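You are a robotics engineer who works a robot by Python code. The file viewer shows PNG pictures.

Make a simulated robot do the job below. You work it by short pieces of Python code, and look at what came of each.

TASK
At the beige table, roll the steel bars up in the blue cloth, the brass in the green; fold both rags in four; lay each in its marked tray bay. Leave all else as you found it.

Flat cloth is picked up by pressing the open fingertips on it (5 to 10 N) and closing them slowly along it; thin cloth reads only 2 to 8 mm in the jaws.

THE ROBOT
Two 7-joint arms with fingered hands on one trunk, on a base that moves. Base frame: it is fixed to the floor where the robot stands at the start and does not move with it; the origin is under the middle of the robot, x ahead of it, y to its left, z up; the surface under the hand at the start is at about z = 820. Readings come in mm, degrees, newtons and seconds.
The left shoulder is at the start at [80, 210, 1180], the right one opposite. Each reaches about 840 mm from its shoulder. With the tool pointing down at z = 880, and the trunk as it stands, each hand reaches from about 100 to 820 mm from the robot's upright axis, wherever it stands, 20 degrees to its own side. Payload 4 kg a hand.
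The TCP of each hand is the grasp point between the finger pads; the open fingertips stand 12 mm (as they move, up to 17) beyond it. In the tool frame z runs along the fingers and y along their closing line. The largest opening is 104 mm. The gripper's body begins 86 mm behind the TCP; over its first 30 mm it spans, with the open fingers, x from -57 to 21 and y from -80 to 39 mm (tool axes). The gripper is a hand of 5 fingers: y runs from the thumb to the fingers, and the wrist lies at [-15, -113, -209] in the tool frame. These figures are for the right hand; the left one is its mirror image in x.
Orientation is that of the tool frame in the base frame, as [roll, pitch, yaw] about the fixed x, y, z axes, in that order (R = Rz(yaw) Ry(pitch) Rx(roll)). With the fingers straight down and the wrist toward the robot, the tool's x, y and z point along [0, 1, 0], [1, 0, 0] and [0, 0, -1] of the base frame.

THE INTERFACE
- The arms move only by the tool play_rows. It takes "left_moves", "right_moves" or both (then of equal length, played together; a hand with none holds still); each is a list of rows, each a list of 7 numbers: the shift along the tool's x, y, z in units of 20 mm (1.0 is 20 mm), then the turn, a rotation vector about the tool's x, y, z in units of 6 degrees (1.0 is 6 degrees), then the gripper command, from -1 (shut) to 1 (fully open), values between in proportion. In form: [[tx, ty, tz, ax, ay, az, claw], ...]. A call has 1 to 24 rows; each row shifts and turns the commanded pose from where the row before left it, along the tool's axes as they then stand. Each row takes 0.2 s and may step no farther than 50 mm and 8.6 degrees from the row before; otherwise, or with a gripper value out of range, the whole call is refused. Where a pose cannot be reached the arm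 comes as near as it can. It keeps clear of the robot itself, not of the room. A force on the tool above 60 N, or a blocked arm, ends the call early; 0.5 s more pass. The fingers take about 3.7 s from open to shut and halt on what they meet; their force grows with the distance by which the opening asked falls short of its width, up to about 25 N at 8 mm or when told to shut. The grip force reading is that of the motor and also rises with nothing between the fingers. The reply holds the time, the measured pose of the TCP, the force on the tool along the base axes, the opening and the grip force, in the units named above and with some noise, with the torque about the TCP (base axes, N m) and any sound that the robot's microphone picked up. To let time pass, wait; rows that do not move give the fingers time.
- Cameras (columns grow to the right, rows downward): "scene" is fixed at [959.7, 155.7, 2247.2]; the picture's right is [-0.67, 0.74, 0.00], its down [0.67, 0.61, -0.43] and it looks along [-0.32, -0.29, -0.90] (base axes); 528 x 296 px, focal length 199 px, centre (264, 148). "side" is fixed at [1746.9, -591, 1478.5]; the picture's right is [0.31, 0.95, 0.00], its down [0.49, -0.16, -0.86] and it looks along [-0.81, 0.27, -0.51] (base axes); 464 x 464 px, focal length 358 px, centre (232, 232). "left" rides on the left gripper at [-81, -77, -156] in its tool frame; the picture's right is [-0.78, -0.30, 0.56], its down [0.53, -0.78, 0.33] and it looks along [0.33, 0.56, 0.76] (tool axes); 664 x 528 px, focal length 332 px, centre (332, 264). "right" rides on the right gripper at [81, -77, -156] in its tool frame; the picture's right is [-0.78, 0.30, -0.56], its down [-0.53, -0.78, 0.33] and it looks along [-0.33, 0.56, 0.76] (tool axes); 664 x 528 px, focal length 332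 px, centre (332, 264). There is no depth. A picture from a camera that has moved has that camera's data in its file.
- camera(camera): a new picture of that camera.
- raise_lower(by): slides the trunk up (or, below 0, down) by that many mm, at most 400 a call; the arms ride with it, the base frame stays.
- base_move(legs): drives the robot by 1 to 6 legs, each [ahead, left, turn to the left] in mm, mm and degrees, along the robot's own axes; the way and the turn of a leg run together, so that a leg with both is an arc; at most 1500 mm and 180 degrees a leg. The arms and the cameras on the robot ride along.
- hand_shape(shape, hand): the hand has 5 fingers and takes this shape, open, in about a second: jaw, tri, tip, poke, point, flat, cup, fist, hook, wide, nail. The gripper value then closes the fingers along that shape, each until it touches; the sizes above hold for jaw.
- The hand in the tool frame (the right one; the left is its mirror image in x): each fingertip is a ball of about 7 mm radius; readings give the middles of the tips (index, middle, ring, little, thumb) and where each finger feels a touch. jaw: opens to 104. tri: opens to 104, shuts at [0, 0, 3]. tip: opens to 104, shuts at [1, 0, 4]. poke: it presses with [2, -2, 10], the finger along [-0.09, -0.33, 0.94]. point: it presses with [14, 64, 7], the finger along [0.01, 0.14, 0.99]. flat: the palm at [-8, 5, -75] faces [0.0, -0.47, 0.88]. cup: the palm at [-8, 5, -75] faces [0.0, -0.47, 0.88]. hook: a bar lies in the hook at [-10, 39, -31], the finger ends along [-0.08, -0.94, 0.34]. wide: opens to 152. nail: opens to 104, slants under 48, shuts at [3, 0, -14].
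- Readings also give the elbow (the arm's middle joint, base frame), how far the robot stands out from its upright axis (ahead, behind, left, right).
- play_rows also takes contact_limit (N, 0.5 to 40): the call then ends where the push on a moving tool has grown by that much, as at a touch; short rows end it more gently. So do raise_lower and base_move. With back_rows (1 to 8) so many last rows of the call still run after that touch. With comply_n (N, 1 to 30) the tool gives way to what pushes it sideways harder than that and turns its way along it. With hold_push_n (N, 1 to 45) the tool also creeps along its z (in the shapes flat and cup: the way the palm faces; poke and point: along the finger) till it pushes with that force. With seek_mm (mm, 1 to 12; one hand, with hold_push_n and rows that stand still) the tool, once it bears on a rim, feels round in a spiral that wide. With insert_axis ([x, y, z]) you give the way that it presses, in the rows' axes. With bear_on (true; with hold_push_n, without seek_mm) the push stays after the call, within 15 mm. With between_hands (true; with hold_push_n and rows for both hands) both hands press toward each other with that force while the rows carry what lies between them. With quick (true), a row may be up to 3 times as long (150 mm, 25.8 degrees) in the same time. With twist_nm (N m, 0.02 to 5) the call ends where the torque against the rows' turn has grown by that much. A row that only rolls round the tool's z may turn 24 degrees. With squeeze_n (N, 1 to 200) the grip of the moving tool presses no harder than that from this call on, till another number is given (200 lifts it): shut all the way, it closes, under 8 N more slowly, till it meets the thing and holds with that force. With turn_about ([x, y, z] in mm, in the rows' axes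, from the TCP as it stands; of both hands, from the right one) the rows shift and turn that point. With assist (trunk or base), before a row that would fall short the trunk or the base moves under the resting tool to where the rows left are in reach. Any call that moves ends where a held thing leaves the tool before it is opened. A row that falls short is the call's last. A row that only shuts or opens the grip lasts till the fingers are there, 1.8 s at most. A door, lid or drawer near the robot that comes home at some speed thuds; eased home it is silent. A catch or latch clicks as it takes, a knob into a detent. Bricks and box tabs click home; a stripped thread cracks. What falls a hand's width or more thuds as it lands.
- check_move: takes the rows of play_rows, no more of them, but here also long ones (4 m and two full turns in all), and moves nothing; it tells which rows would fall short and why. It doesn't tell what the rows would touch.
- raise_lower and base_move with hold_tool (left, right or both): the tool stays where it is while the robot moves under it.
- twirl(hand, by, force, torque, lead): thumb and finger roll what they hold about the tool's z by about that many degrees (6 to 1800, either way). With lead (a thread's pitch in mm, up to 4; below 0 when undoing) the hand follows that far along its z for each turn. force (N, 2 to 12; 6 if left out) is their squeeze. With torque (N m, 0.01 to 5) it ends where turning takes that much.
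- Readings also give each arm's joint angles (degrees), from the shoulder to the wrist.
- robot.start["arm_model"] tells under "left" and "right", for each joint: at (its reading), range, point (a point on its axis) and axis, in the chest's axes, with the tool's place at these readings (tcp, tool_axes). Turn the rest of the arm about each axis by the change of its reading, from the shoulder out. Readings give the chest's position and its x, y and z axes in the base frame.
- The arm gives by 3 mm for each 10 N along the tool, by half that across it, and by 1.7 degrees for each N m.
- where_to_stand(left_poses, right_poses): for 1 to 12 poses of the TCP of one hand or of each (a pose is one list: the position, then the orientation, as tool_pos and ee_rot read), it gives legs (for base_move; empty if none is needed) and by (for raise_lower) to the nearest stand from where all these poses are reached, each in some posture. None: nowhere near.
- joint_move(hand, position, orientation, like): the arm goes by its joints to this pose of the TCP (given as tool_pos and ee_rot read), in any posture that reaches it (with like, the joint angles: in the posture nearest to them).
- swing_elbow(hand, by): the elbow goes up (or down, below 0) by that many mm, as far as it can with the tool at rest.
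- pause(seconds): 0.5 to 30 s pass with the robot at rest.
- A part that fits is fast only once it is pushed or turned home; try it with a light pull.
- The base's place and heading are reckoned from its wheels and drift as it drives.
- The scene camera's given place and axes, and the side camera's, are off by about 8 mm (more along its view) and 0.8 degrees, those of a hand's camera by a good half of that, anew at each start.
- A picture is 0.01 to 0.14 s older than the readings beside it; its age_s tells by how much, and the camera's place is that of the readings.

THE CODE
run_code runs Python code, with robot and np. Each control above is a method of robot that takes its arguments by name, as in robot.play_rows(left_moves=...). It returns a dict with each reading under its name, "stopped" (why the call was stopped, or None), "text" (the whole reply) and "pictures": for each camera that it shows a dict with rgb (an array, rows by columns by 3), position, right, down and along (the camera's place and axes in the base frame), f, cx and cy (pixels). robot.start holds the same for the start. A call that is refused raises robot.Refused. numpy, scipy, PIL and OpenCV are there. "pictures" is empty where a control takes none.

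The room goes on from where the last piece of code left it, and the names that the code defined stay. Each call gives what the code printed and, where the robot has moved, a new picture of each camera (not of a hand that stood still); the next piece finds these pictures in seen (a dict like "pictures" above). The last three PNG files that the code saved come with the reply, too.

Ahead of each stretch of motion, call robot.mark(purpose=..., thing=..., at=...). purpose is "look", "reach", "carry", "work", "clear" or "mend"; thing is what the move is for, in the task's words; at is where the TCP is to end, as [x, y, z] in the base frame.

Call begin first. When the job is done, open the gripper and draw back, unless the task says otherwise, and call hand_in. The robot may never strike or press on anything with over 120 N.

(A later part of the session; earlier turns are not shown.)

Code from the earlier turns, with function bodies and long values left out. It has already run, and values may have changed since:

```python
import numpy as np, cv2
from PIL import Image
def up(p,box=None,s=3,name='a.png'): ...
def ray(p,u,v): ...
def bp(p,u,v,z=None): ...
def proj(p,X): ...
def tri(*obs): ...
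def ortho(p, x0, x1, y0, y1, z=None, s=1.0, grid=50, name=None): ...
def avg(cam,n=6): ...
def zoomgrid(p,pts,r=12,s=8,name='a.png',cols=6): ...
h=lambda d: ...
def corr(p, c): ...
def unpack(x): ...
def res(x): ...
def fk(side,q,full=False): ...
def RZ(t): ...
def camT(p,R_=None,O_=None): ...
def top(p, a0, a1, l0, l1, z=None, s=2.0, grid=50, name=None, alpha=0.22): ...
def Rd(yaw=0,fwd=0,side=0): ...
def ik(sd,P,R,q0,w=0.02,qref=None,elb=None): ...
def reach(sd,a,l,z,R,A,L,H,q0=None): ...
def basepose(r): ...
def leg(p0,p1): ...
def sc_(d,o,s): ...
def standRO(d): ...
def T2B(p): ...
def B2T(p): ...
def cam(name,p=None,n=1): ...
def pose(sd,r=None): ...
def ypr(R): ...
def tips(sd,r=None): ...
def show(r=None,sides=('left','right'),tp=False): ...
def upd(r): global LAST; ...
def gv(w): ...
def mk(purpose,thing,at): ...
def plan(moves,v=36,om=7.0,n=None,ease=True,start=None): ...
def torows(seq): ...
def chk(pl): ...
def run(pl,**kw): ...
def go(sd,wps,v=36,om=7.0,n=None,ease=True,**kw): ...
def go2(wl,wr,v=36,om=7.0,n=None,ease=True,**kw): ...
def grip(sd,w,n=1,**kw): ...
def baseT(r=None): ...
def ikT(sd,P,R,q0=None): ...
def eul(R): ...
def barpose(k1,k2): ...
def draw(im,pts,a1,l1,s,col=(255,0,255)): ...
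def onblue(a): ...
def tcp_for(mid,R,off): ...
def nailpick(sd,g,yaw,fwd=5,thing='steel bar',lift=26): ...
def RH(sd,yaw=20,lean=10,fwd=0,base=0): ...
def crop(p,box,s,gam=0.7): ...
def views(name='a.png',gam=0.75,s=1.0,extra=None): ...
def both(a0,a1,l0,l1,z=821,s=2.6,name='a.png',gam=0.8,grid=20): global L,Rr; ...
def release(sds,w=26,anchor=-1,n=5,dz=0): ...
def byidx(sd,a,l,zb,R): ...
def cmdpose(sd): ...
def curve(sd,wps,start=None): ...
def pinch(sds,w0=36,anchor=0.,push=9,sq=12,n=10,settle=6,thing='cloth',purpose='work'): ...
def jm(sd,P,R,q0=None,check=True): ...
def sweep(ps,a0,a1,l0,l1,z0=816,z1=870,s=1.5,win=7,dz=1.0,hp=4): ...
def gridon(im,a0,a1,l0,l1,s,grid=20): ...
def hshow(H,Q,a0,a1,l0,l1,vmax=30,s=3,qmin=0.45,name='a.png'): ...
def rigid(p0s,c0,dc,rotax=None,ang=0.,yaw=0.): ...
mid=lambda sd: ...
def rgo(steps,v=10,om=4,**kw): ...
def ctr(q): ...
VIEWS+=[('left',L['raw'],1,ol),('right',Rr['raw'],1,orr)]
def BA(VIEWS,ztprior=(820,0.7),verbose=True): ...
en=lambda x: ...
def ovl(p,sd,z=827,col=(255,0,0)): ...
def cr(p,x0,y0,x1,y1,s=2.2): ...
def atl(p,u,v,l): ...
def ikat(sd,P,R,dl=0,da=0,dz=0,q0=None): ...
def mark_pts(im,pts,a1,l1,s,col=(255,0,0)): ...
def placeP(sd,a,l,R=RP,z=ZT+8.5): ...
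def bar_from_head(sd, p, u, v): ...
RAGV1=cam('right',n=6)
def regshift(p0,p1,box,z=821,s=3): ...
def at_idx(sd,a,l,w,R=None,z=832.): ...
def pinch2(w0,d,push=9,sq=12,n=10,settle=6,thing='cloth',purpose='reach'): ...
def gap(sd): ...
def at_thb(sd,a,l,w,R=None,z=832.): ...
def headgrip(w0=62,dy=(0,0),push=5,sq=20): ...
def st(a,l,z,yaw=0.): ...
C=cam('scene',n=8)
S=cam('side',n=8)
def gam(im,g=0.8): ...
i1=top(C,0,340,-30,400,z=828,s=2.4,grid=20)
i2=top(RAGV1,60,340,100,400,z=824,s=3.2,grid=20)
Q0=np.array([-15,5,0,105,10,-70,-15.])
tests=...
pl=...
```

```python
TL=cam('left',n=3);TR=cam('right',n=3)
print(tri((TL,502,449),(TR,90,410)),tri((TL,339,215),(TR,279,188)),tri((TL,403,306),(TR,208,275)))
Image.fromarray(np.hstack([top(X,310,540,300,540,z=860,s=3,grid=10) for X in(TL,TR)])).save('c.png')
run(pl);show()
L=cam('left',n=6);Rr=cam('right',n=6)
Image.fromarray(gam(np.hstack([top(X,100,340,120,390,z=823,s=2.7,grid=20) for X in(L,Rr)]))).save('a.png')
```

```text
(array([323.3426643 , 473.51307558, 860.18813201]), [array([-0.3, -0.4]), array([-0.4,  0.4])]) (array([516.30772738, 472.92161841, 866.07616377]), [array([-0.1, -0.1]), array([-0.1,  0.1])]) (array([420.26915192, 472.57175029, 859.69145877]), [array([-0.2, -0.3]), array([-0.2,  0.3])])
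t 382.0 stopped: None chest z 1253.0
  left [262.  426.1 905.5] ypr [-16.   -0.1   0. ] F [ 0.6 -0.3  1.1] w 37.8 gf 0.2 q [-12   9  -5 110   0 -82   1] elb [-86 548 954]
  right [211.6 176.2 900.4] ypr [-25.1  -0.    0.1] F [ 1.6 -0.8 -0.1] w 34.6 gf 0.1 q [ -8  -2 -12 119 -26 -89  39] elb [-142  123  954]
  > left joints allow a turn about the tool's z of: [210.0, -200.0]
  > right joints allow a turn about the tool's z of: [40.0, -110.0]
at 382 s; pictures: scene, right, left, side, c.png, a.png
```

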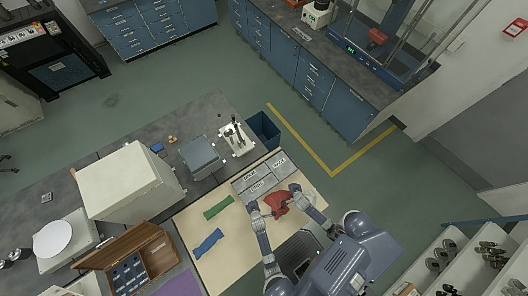

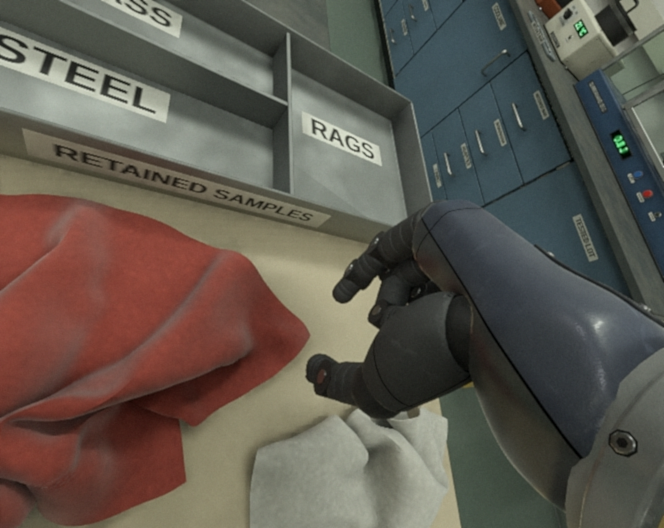

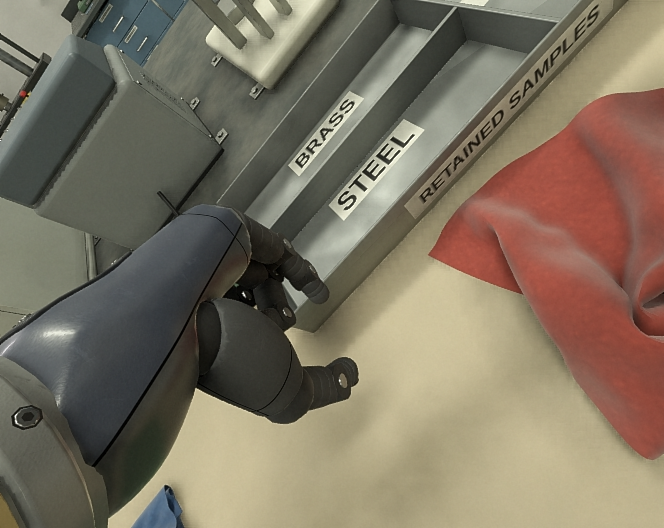

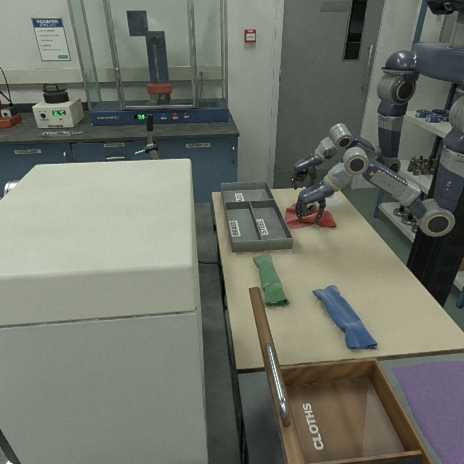

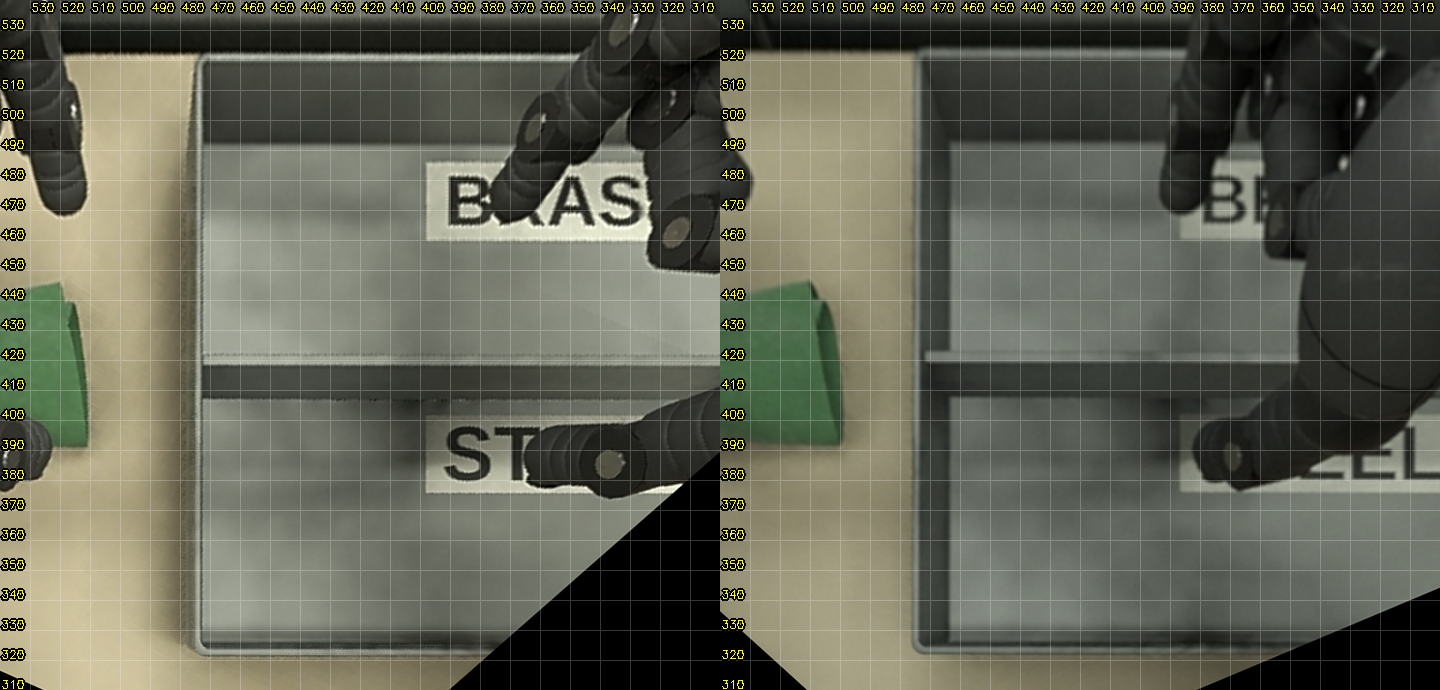

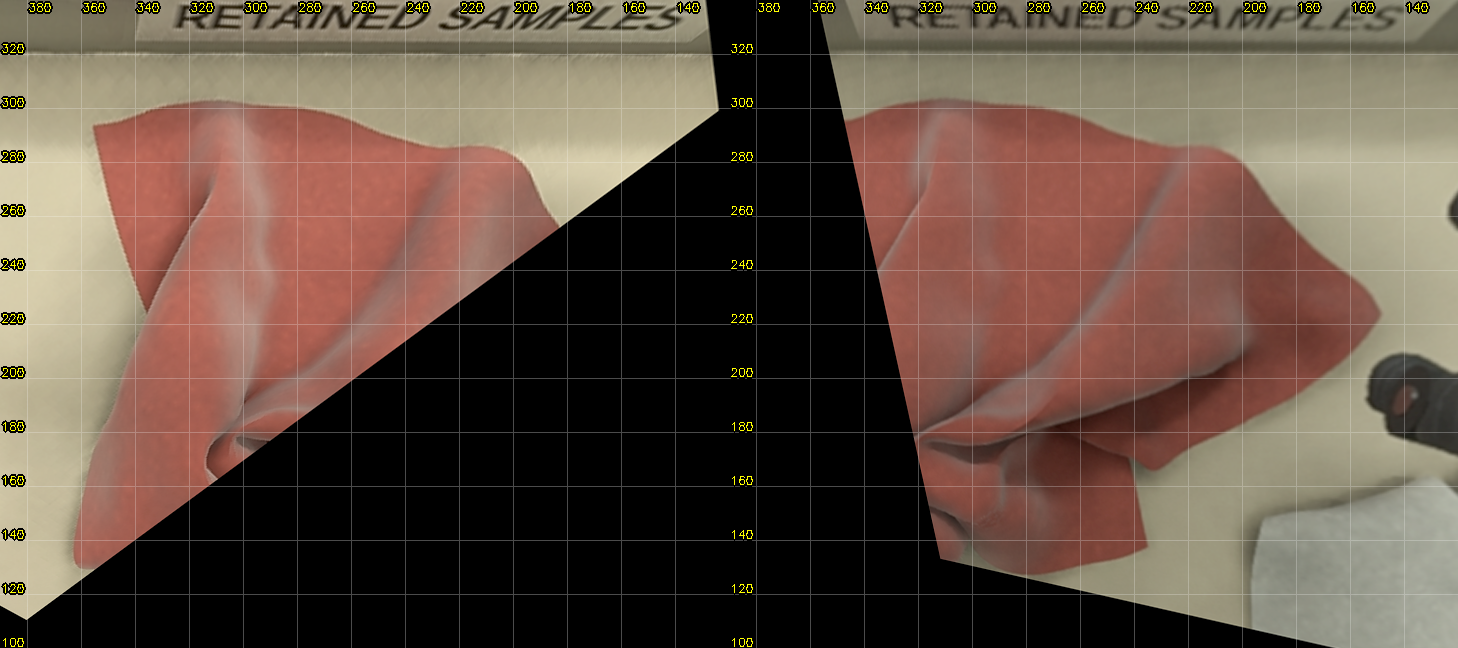

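```python
Image.fromarray(gam(np.hstack([cv2.resize(Rr['rgb'][235:435,150:350],None,fx=4,fy=4,interpolation=cv2.INTER_CUBIC),top(Rr,170,270,130,230,z=822,s=8,grid=10)]),0.7)).save('a.png')
H,Q=sweep([L,Rr],150,320,170,370,z0=816,z1=870,win=7,hp=2)
hshow(H,Q,150,320,170,370,vmax=40,s=4,qmin=0.35,name='b.png');
```

```text
at 382 s; pictures: a.png, b.png
```

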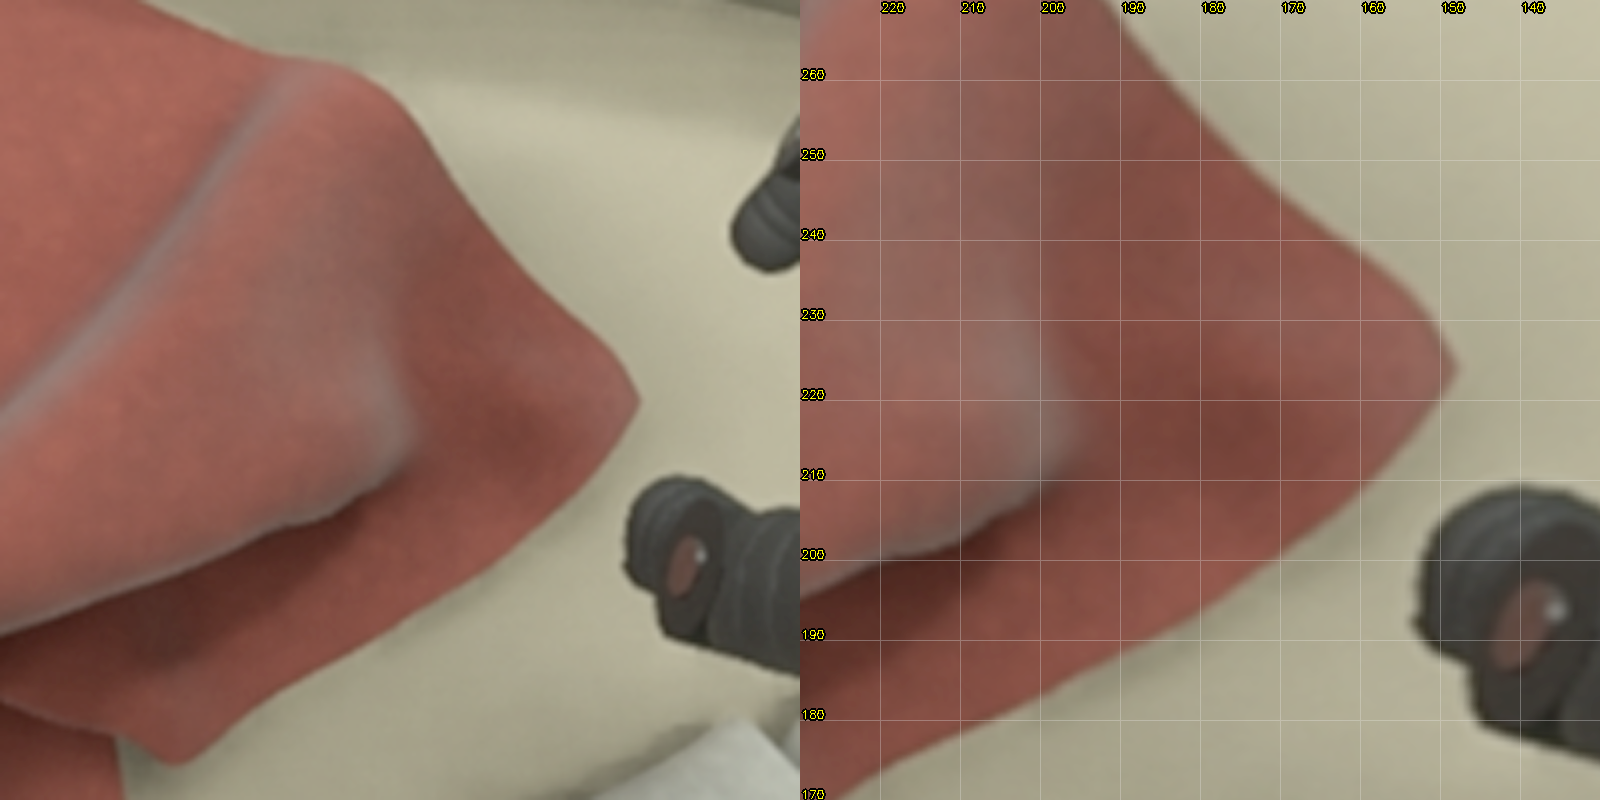

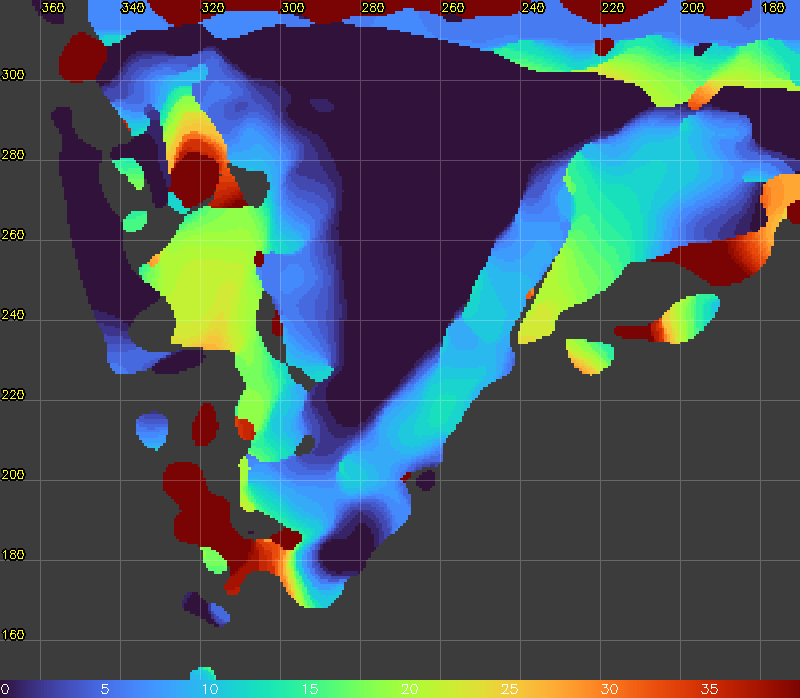

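```python
RB=Rd(-53);PB=at_idx('right',225.5,159.5,34,R=RB);print(PB)
mk('reach','red rag',PB)
go('right',[(PB+[0,0,24],RB,34),(PB,RB,34)],v=18,om=7);show(sides=['right'],tp=True)
print(tips('right')[[0,4]].round(1))
pinch2({'right':34},{'right':-0.85*17*RB[:,1]},push=9,n=9,thing='red rag')
L=cam('left');Rr=cam('right')
Image.fromarray(gam(np.hstack([cv2.resize(Rr['rgb'][225:425,200:400],None,fx=4,fy=4,interpolation=cv2.INTER_CUBIC),top(Rr,150,283,130,263,z=826,s=6,grid=10)[:800].repeat(1,0) if False else cv2.resize(top(Rr,150,283,130,263,z=826,s=6,grid=10),(800,800))]),0.7)).save('a.png')
```

```text
[211.05643944 178.66725224 832.        ]
t 383.7 stopped: None chest z 1253.0
  right [210.7 178.7 832.4] ypr [-53.1   0.1  -0.2] F [ 1.7 -0.4  3.3] w 34.6 gf 0.1 q [-12   1 -16 102 -37 -96  75] elb [-123  124  953]
    tips [[0.5, 25.1, 4.4], [-9.3, -3.5, -46.9], [-24.7, -7.3, -54.9], [-35.9, -7.8, -62.8], [-0.6, -24.6, 2.4]] low 1.0
  > right joints allow a turn about the tool's z of: [30.0, -160.0]
[[226.2 158.9 828. ]
 [195.4 198.  830. ]]
t 387.3 stopped: None chest z 1253.0
  right [203.8 189.5 830.1] ypr [-53.1   0.3   0.1] F [ 3.5 -0.4  7.3] w 13.8 gf 12.0 q [-14   1 -18 102 -37 -97  78] elb [-125  123  953]
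    tips [[2.3, 7.2, 2.5], [-8.1, -2.8, -58.0], [-24.9, -4.3, -65.5], [-36.3, -5.2, -70.0], [1.0, -7.7, 1.4]] low 0.6
  > left_mean force: [0.92, 0.36, 1.07]
  > right_mean force: [-1.82, -3.22, 9.29]
  > right_touch: [[5.0, 7.8, 9.9], -, -, -, -]
  > right joints allow a turn about the tool's z of: [30.0, -160.0]
right [[210.  185.1 827.6]
 [200.  196.2 828.7]] gap 15.0
at 387 s; pictures: scene, right, side, a.png
```

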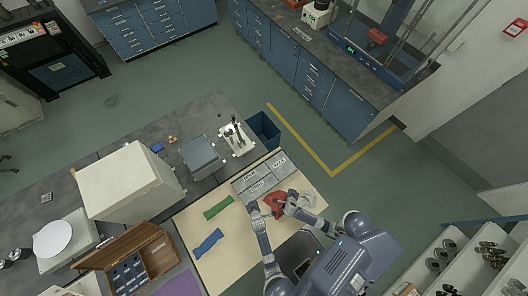

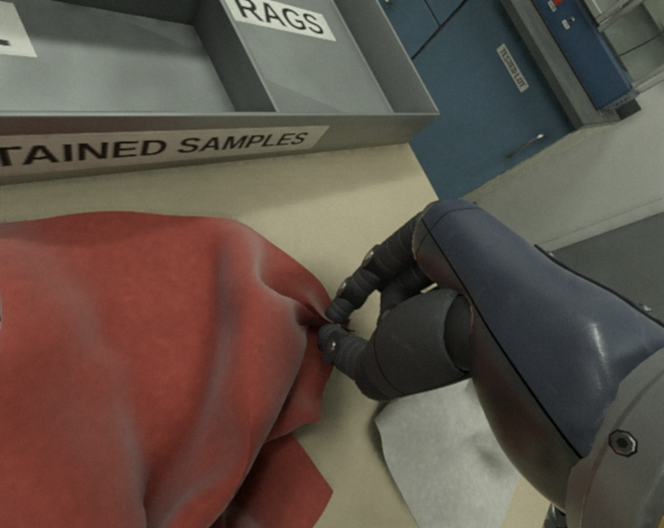

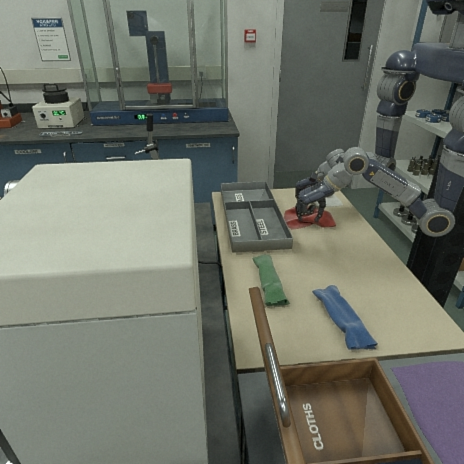

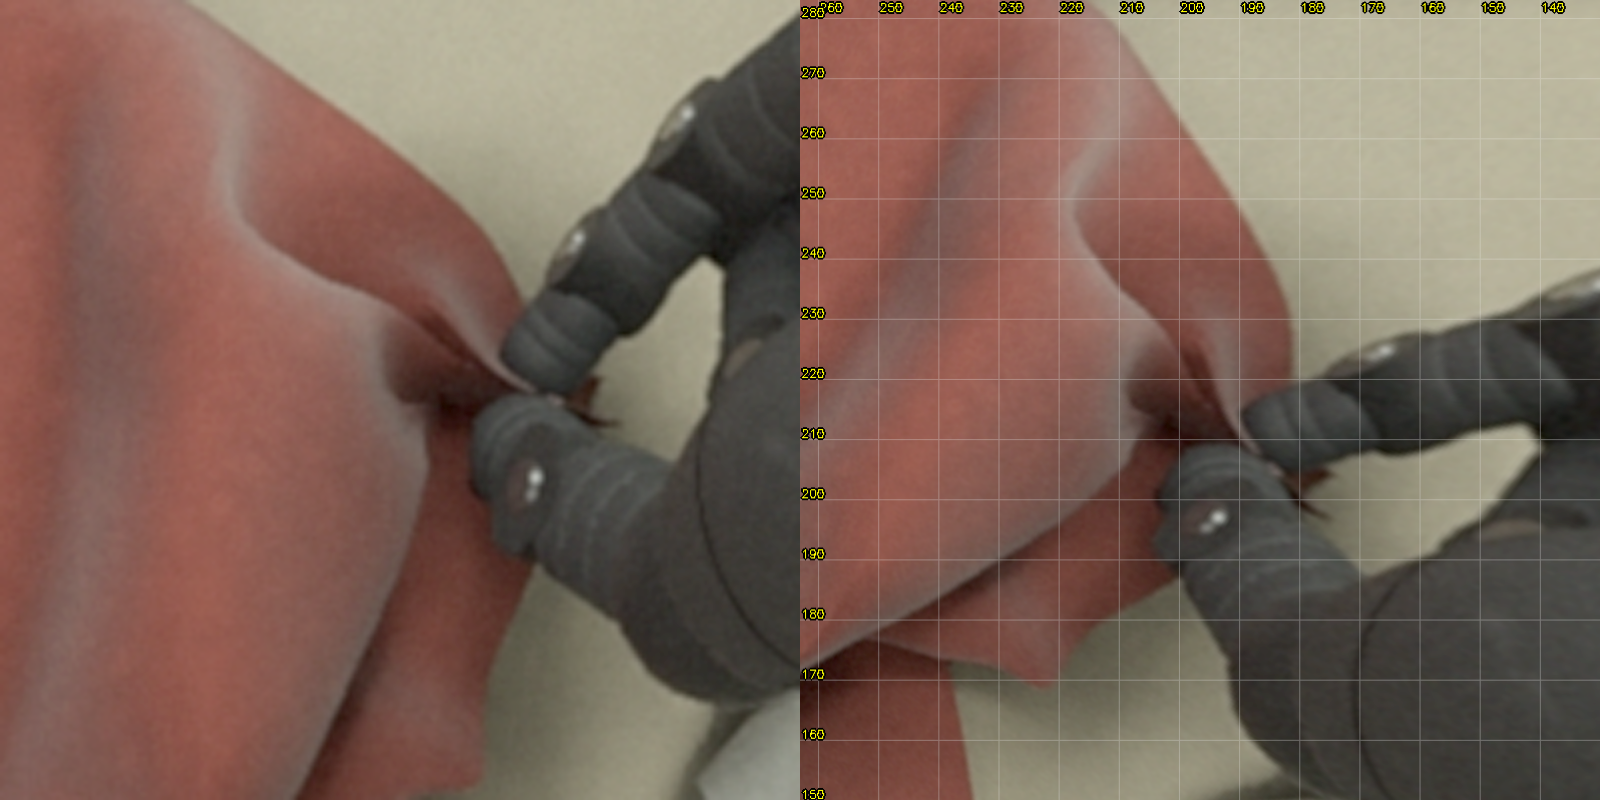

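```python
RA=Rd(6);PA=at_idx('left',290,343,32,R=RA);print(PA)
mk('reach','red rag',PA)
p=pose('right')[0]
pl=plan({'right':[(p+[3,-5,16],Rd(-42)),([222,165,862],Rd(-5)),([234,143,868],Rd(24))],
         'left':[([262,424,904],Rd(-16),36),([264,395,895],Rd(-8),32),(PA+[0,0,40],RA,32)]},v=24,om=7)
run(pl);show(tp=True);print(gap('right'))
L=cam('left',n=3);Rr=cam('right',n=3)
Image.fromarray(gam(np.hstack([top(X,100,340,120,390,z=823,s=2.7,grid=20) for X in(L,Rr)]))).save('a.png')
im=top(L,210,320,280,380,z=822,s=7,grid=10);mark_pts(im,tips('left')[[0,4]][:,:2],320,380,7,(0,255,0));Image.fromarray(gam(im)).save('b.png')
```

```text
[267.12599641 340.59584534 832.        ]
t 390.3 stopped: None chest z 1253.0
  left [267.8 339.7 872.2] ypr [ 6.   0.3 -0.1] F [-0.8 -1.7  1.1] w 33.6 gf 0.0 q [-27  16 -13  95 -23 -84  44] elb [-54 527 959]
    tips [[0.4, 23.3, 4.1], [9.0, -4.8, -46.7], [25.3, -7.0, -55.3], [34.7, -7.8, -61.3], [0.0, -23.1, 2.7]] low 41.2
  right [233.  143.2 866.8] ypr [24.2 -0.2  0.2] F [0.  1.2 1. ] w 8.0 gf 12.3 q [  3   0   8 111  21 -80 -33] elb [-134  136  953]
    tips [[2.7, 5.8, 2.4], [-8.1, -2.8, -58.0], [-24.9, -4.3, -65.5], [-36.3, -5.2, -70.0], [0.5, -8.1, 1.4]] low 37.4
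  > left joints allow a turn about the tool's z of: [220.0, -150.0]
  > right joints allow a turn about the tool's z of: [110.0, -200.0]
14.1
at 390 s; pictures: scene, right, left, side, a.png, b.png
```

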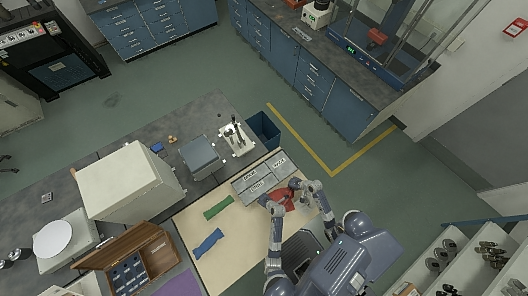

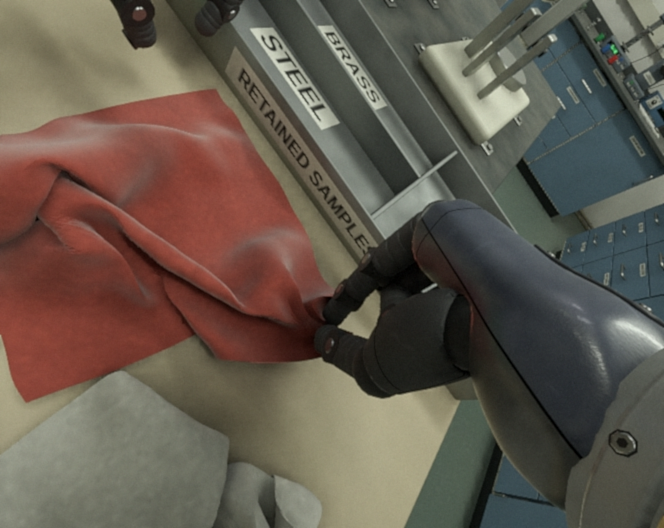

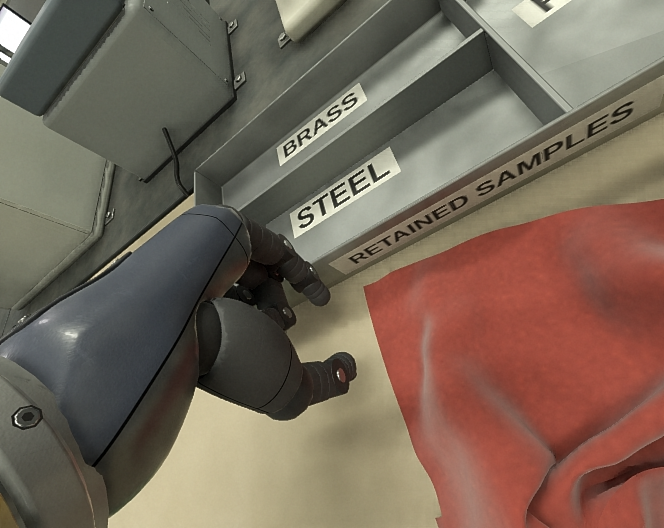

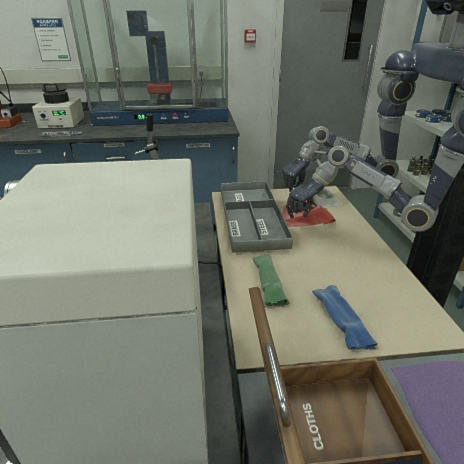

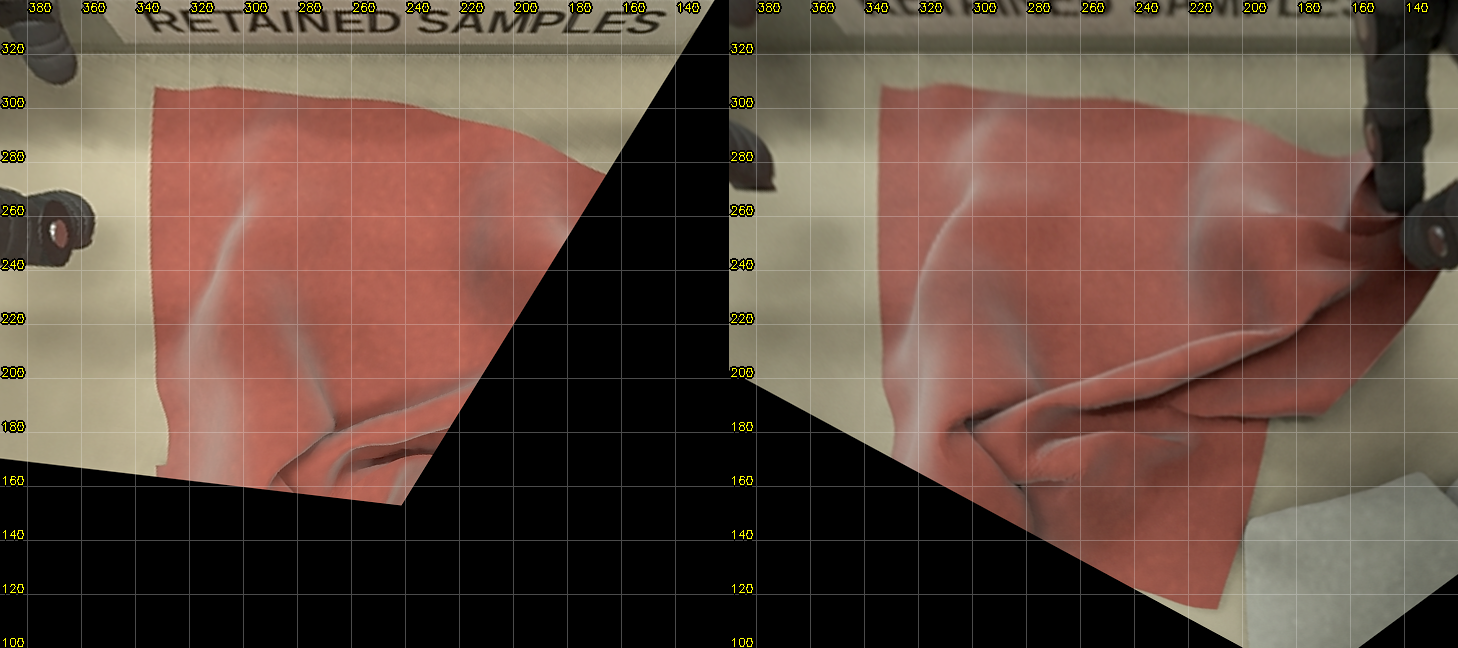

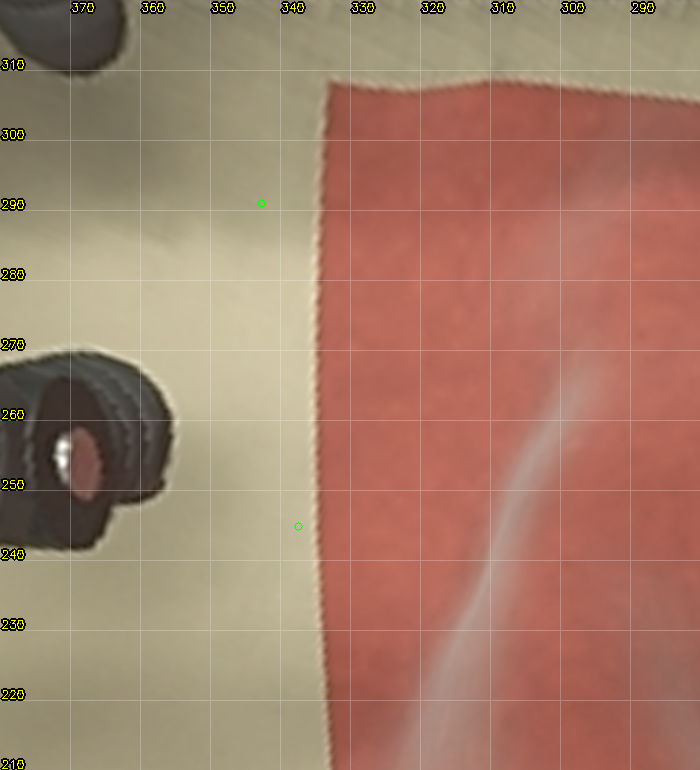

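```python
Image.fromarray(gam(np.hstack([cv2.resize(TL['rgb'][190:450,190:400],None,fx=3.4,fy=3.4,interpolation=cv2.INTER_CUBIC),cv2.resize(TR['rgb'][20:280,0:230],None,fx=3.4,fy=3.4,interpolation=cv2.INTER_CUBIC)]),0.6)).save('a.png')
PTL=np.array([414.2,517.9,905.7]);RTL=Rd(-8.3,0.1,-15.8)
for nm,a,b in[('DIP',(305,262),(193,154)),('PIP',(285,237),(193,114)),('IP',(349,397),(40,228))]:
    X,e=tri((TL,*a),(TR,*b));print(nm,(RTL.T@(X-PTL)).round(1),e)
# own-camera discs now (opening 33): intersect with the same tool x
p,R=pose('left')
Image.fromarray(gam(cv2.resize(L['rgb'][190:450,190:400],None,fx=3.4,fy=3.4,interpolation=cv2.INTER_CUBIC),0.6)).save('b.png')
```

```text
DIP [ -3.5  43.  -10.5] [array([-1.1, -2.1]), array([-1.4,  2. ])]
PIP [-11.4  43.5 -37.8] [array([-1.4, -2.5]), array([-1.5,  2.5])]
IP [ -9.  -43.9 -20.9] [array([-0.8, -1.5]), array([-1.4,  1.2])]
at 390 s; pictures: a.png, b.png
```

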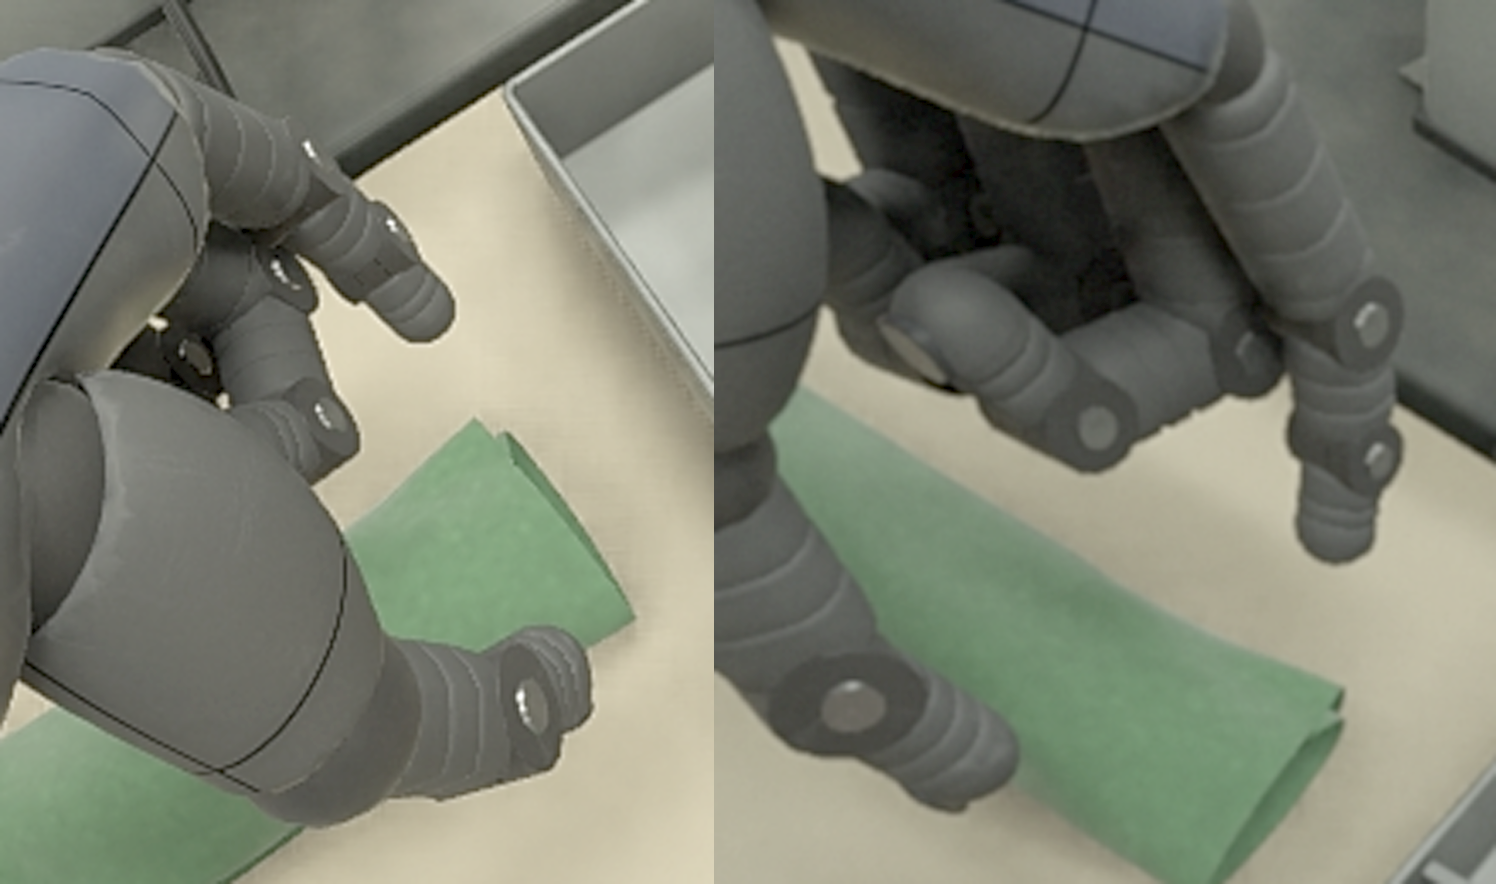

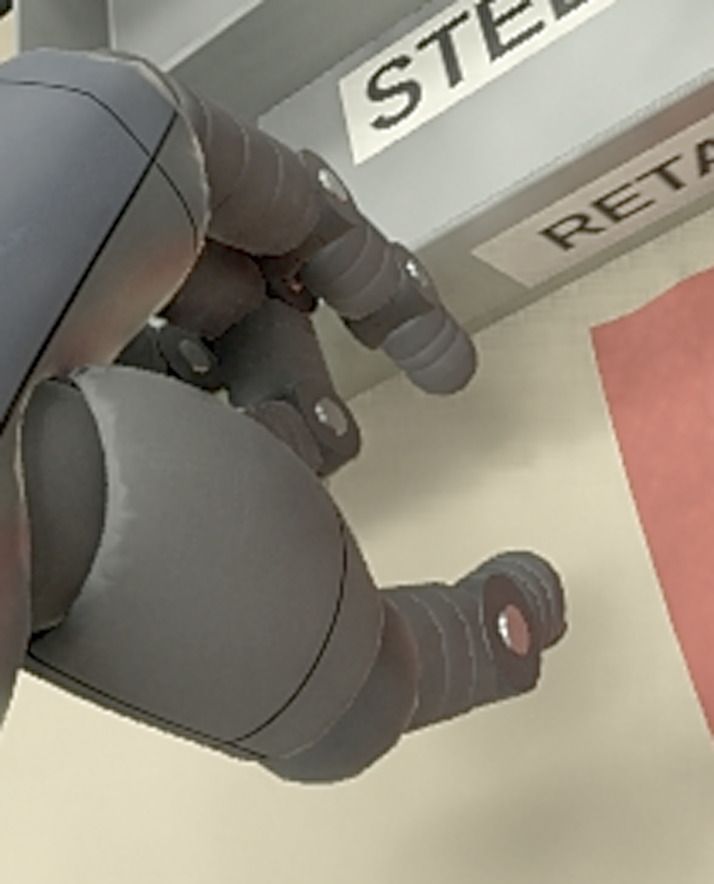

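```python
RA=Rd(-3);PA=at_idx('left',296,323.5,30,R=RA);print(PA)
mk('reach','red rag',PA)
go('left',[(PA+[-2,3,22],RA,30),(PA,RA,30)],v=14);show(sides=['left'],tp=True)
print(tips('left')[[0,4]].round(1))
pinch2({'left':30},{'left':-0.85*15*RA[:,1]},push=9,n=9,thing='red rag')
L=cam('left');Rr=cam('right')
Image.fromarray(gam(np.hstack([cv2.resize(L['rgb'][225:425,260:460],None,fx=4,fy=4,interpolation=cv2.INTER_CUBIC),cv2.resize(Rr['rgb'][0:200,60:260],None,fx=4,fy=4,interpolation=cv2.INTER_CUBIC)]),0.7)).save('a.png')
```

```text
[274.03015024 324.65139104 832.        ]
t 391.5 stopped: None chest z 1253.0
  left [273.9 325.1 832.9] ypr [-3.1 -0.2  0.3] F [0.1 1.5 4.2] w 28.8 gf 0.1 q [-26  14 -14  89 -19 -73  38] elb [-60 531 958]
    tips [[0.4, 21.7, 4.4], [9.4, -3.7, -47.8], [25.0, -7.0, -55.8], [34.7, -7.8, -61.3], [0.0, -23.1, 2.7]] low 1.4
  > left joints allow a turn about the tool's z of: [190.0, -140.0]
[[295.5 324.3 828.4]
 [250.8 326.3 830.3]]
t 395.0 stopped: None chest z 1253.0
  left [262.5 325.1 831.1] ypr [-3.   0.2 -0.2] F [ 2.3 -2.5 10. ] w 9.6 gf 12.1 q [-26  12 -14  91 -20 -73  39] elb [-70 536 956]
    tips [[-1.7, 7.2, 2.0], [8.0, -3.1, -57.7], [25.1, -4.8, -65.1], [36.8, -5.3, -69.6], [-2.1, -6.7, 1.3]] low 2.1
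  > left_mean force: [-2.69, -1.63, 9.84]
  > left_touch: [[-5.3, 8.3, 10.8], -, -, -, -]
  > right_mean force: [0.93, 0.04, 1.3]
  > left joints allow a turn about the tool's z of: [200.0, -140.0]
left [[269.6 323.  829.1]
 [255.7 323.4 829.8]] gap 13.9
at 395 s; pictures: scene, left, side, a.png
```

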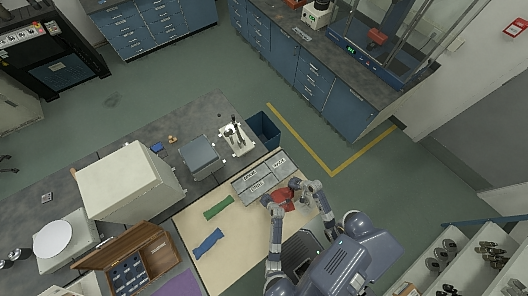

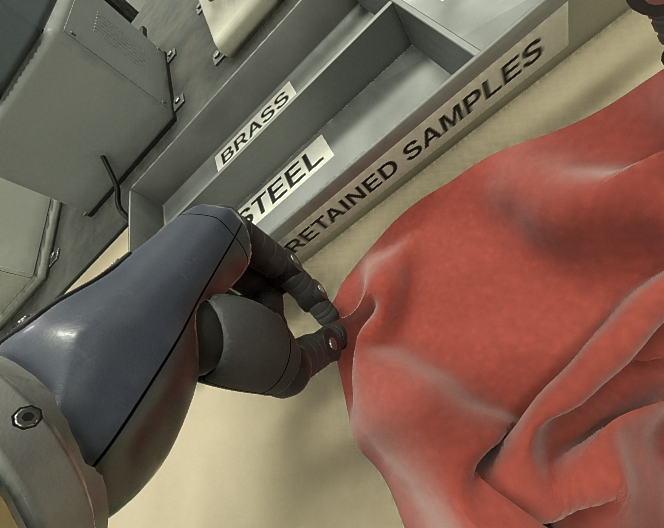

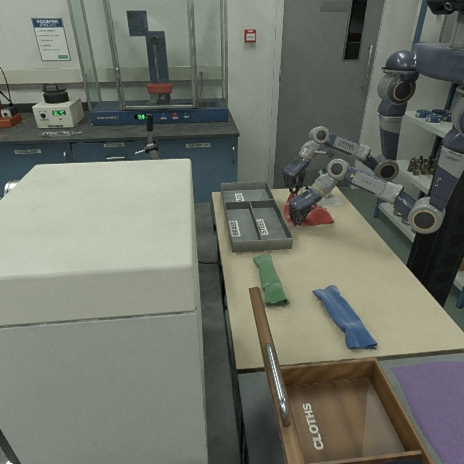

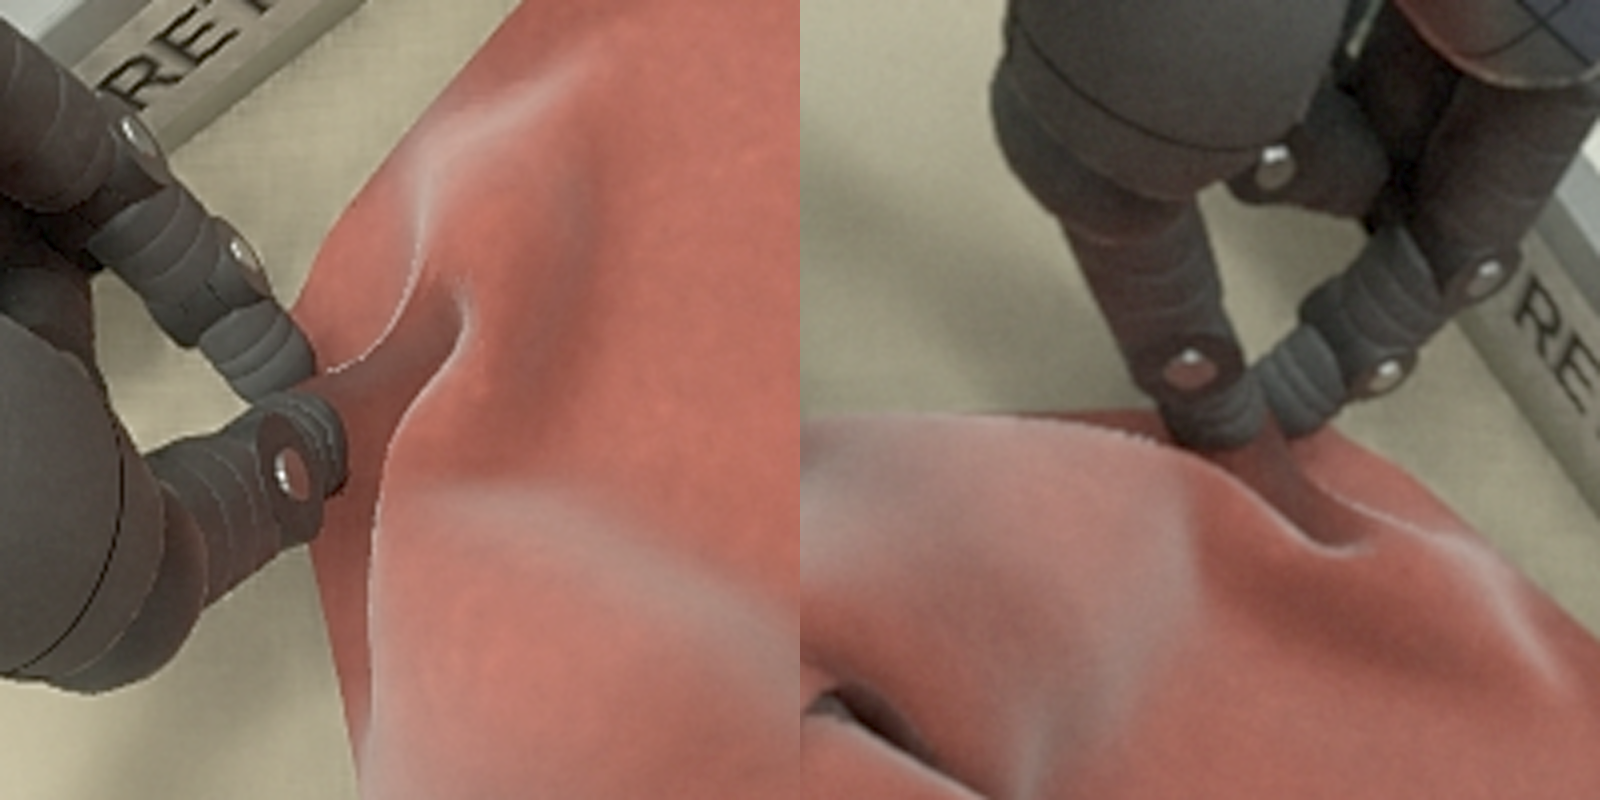

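```python
mk('work','red rag',[262,497,1040])
RL_=Rd(-18);RR_=Rd(18)
go2([([260,328,860],Rd(-6)),([258,380,915],Rd(-14)),([258,440,965],RL_)],[([240,143,880],Rd(22)),([250,190,920],Rd(20)),([258,247,965],RR_)],v=24)
upd(robot.raise_lower(by=75));show(tp=True);print(gap('left'),gap('right'))
S=cam('side',n=3);L=cam('left',n=2);Rr=cam('right',n=2)
Image.fromarray(cv2.resize(S['rgb'][140:270,260:400],None,fx=7,fy=7,interpolation=cv2.INTER_CUBIC)).save('a.png')
```

```text
t 399.0 stopped: None chest z 1327.6
  left [ 257.6  440.3 1039. ] ypr [-18.   -0.4   0.1] F [0.3 0.6 1.8] w 9.3 gf 12.0 q [-10  16  -4 116   3 -96  -3] elb [ -49  542 1034]
    tips [[-1.7, 7.2, 2.0], [8.0, -3.1, -57.7], [25.1, -4.8, -65.1], [36.8, -5.3, -69.6], [-2.1, -6.7, 1.3]] low 209.9
  right [ 257.8  247.7 1038.8] ypr [17.9 -0.2 -0.1] F [ 0.9 -0.4 -0.6] w 8.0 gf 11.8 q [-12  16  -3 116   3 -95  -2] elb [ -50  144 1034]
    tips [[2.7, 5.8, 2.4], [-8.1, -2.8, -58.0], [-24.9, -4.3, -65.5], [-36.3, -5.2, -70.0], [0.5, -8.1, 1.4]] low 209.4
13.9 14.1
at 400 s; pictures: scene, right, left, side, a.png
```

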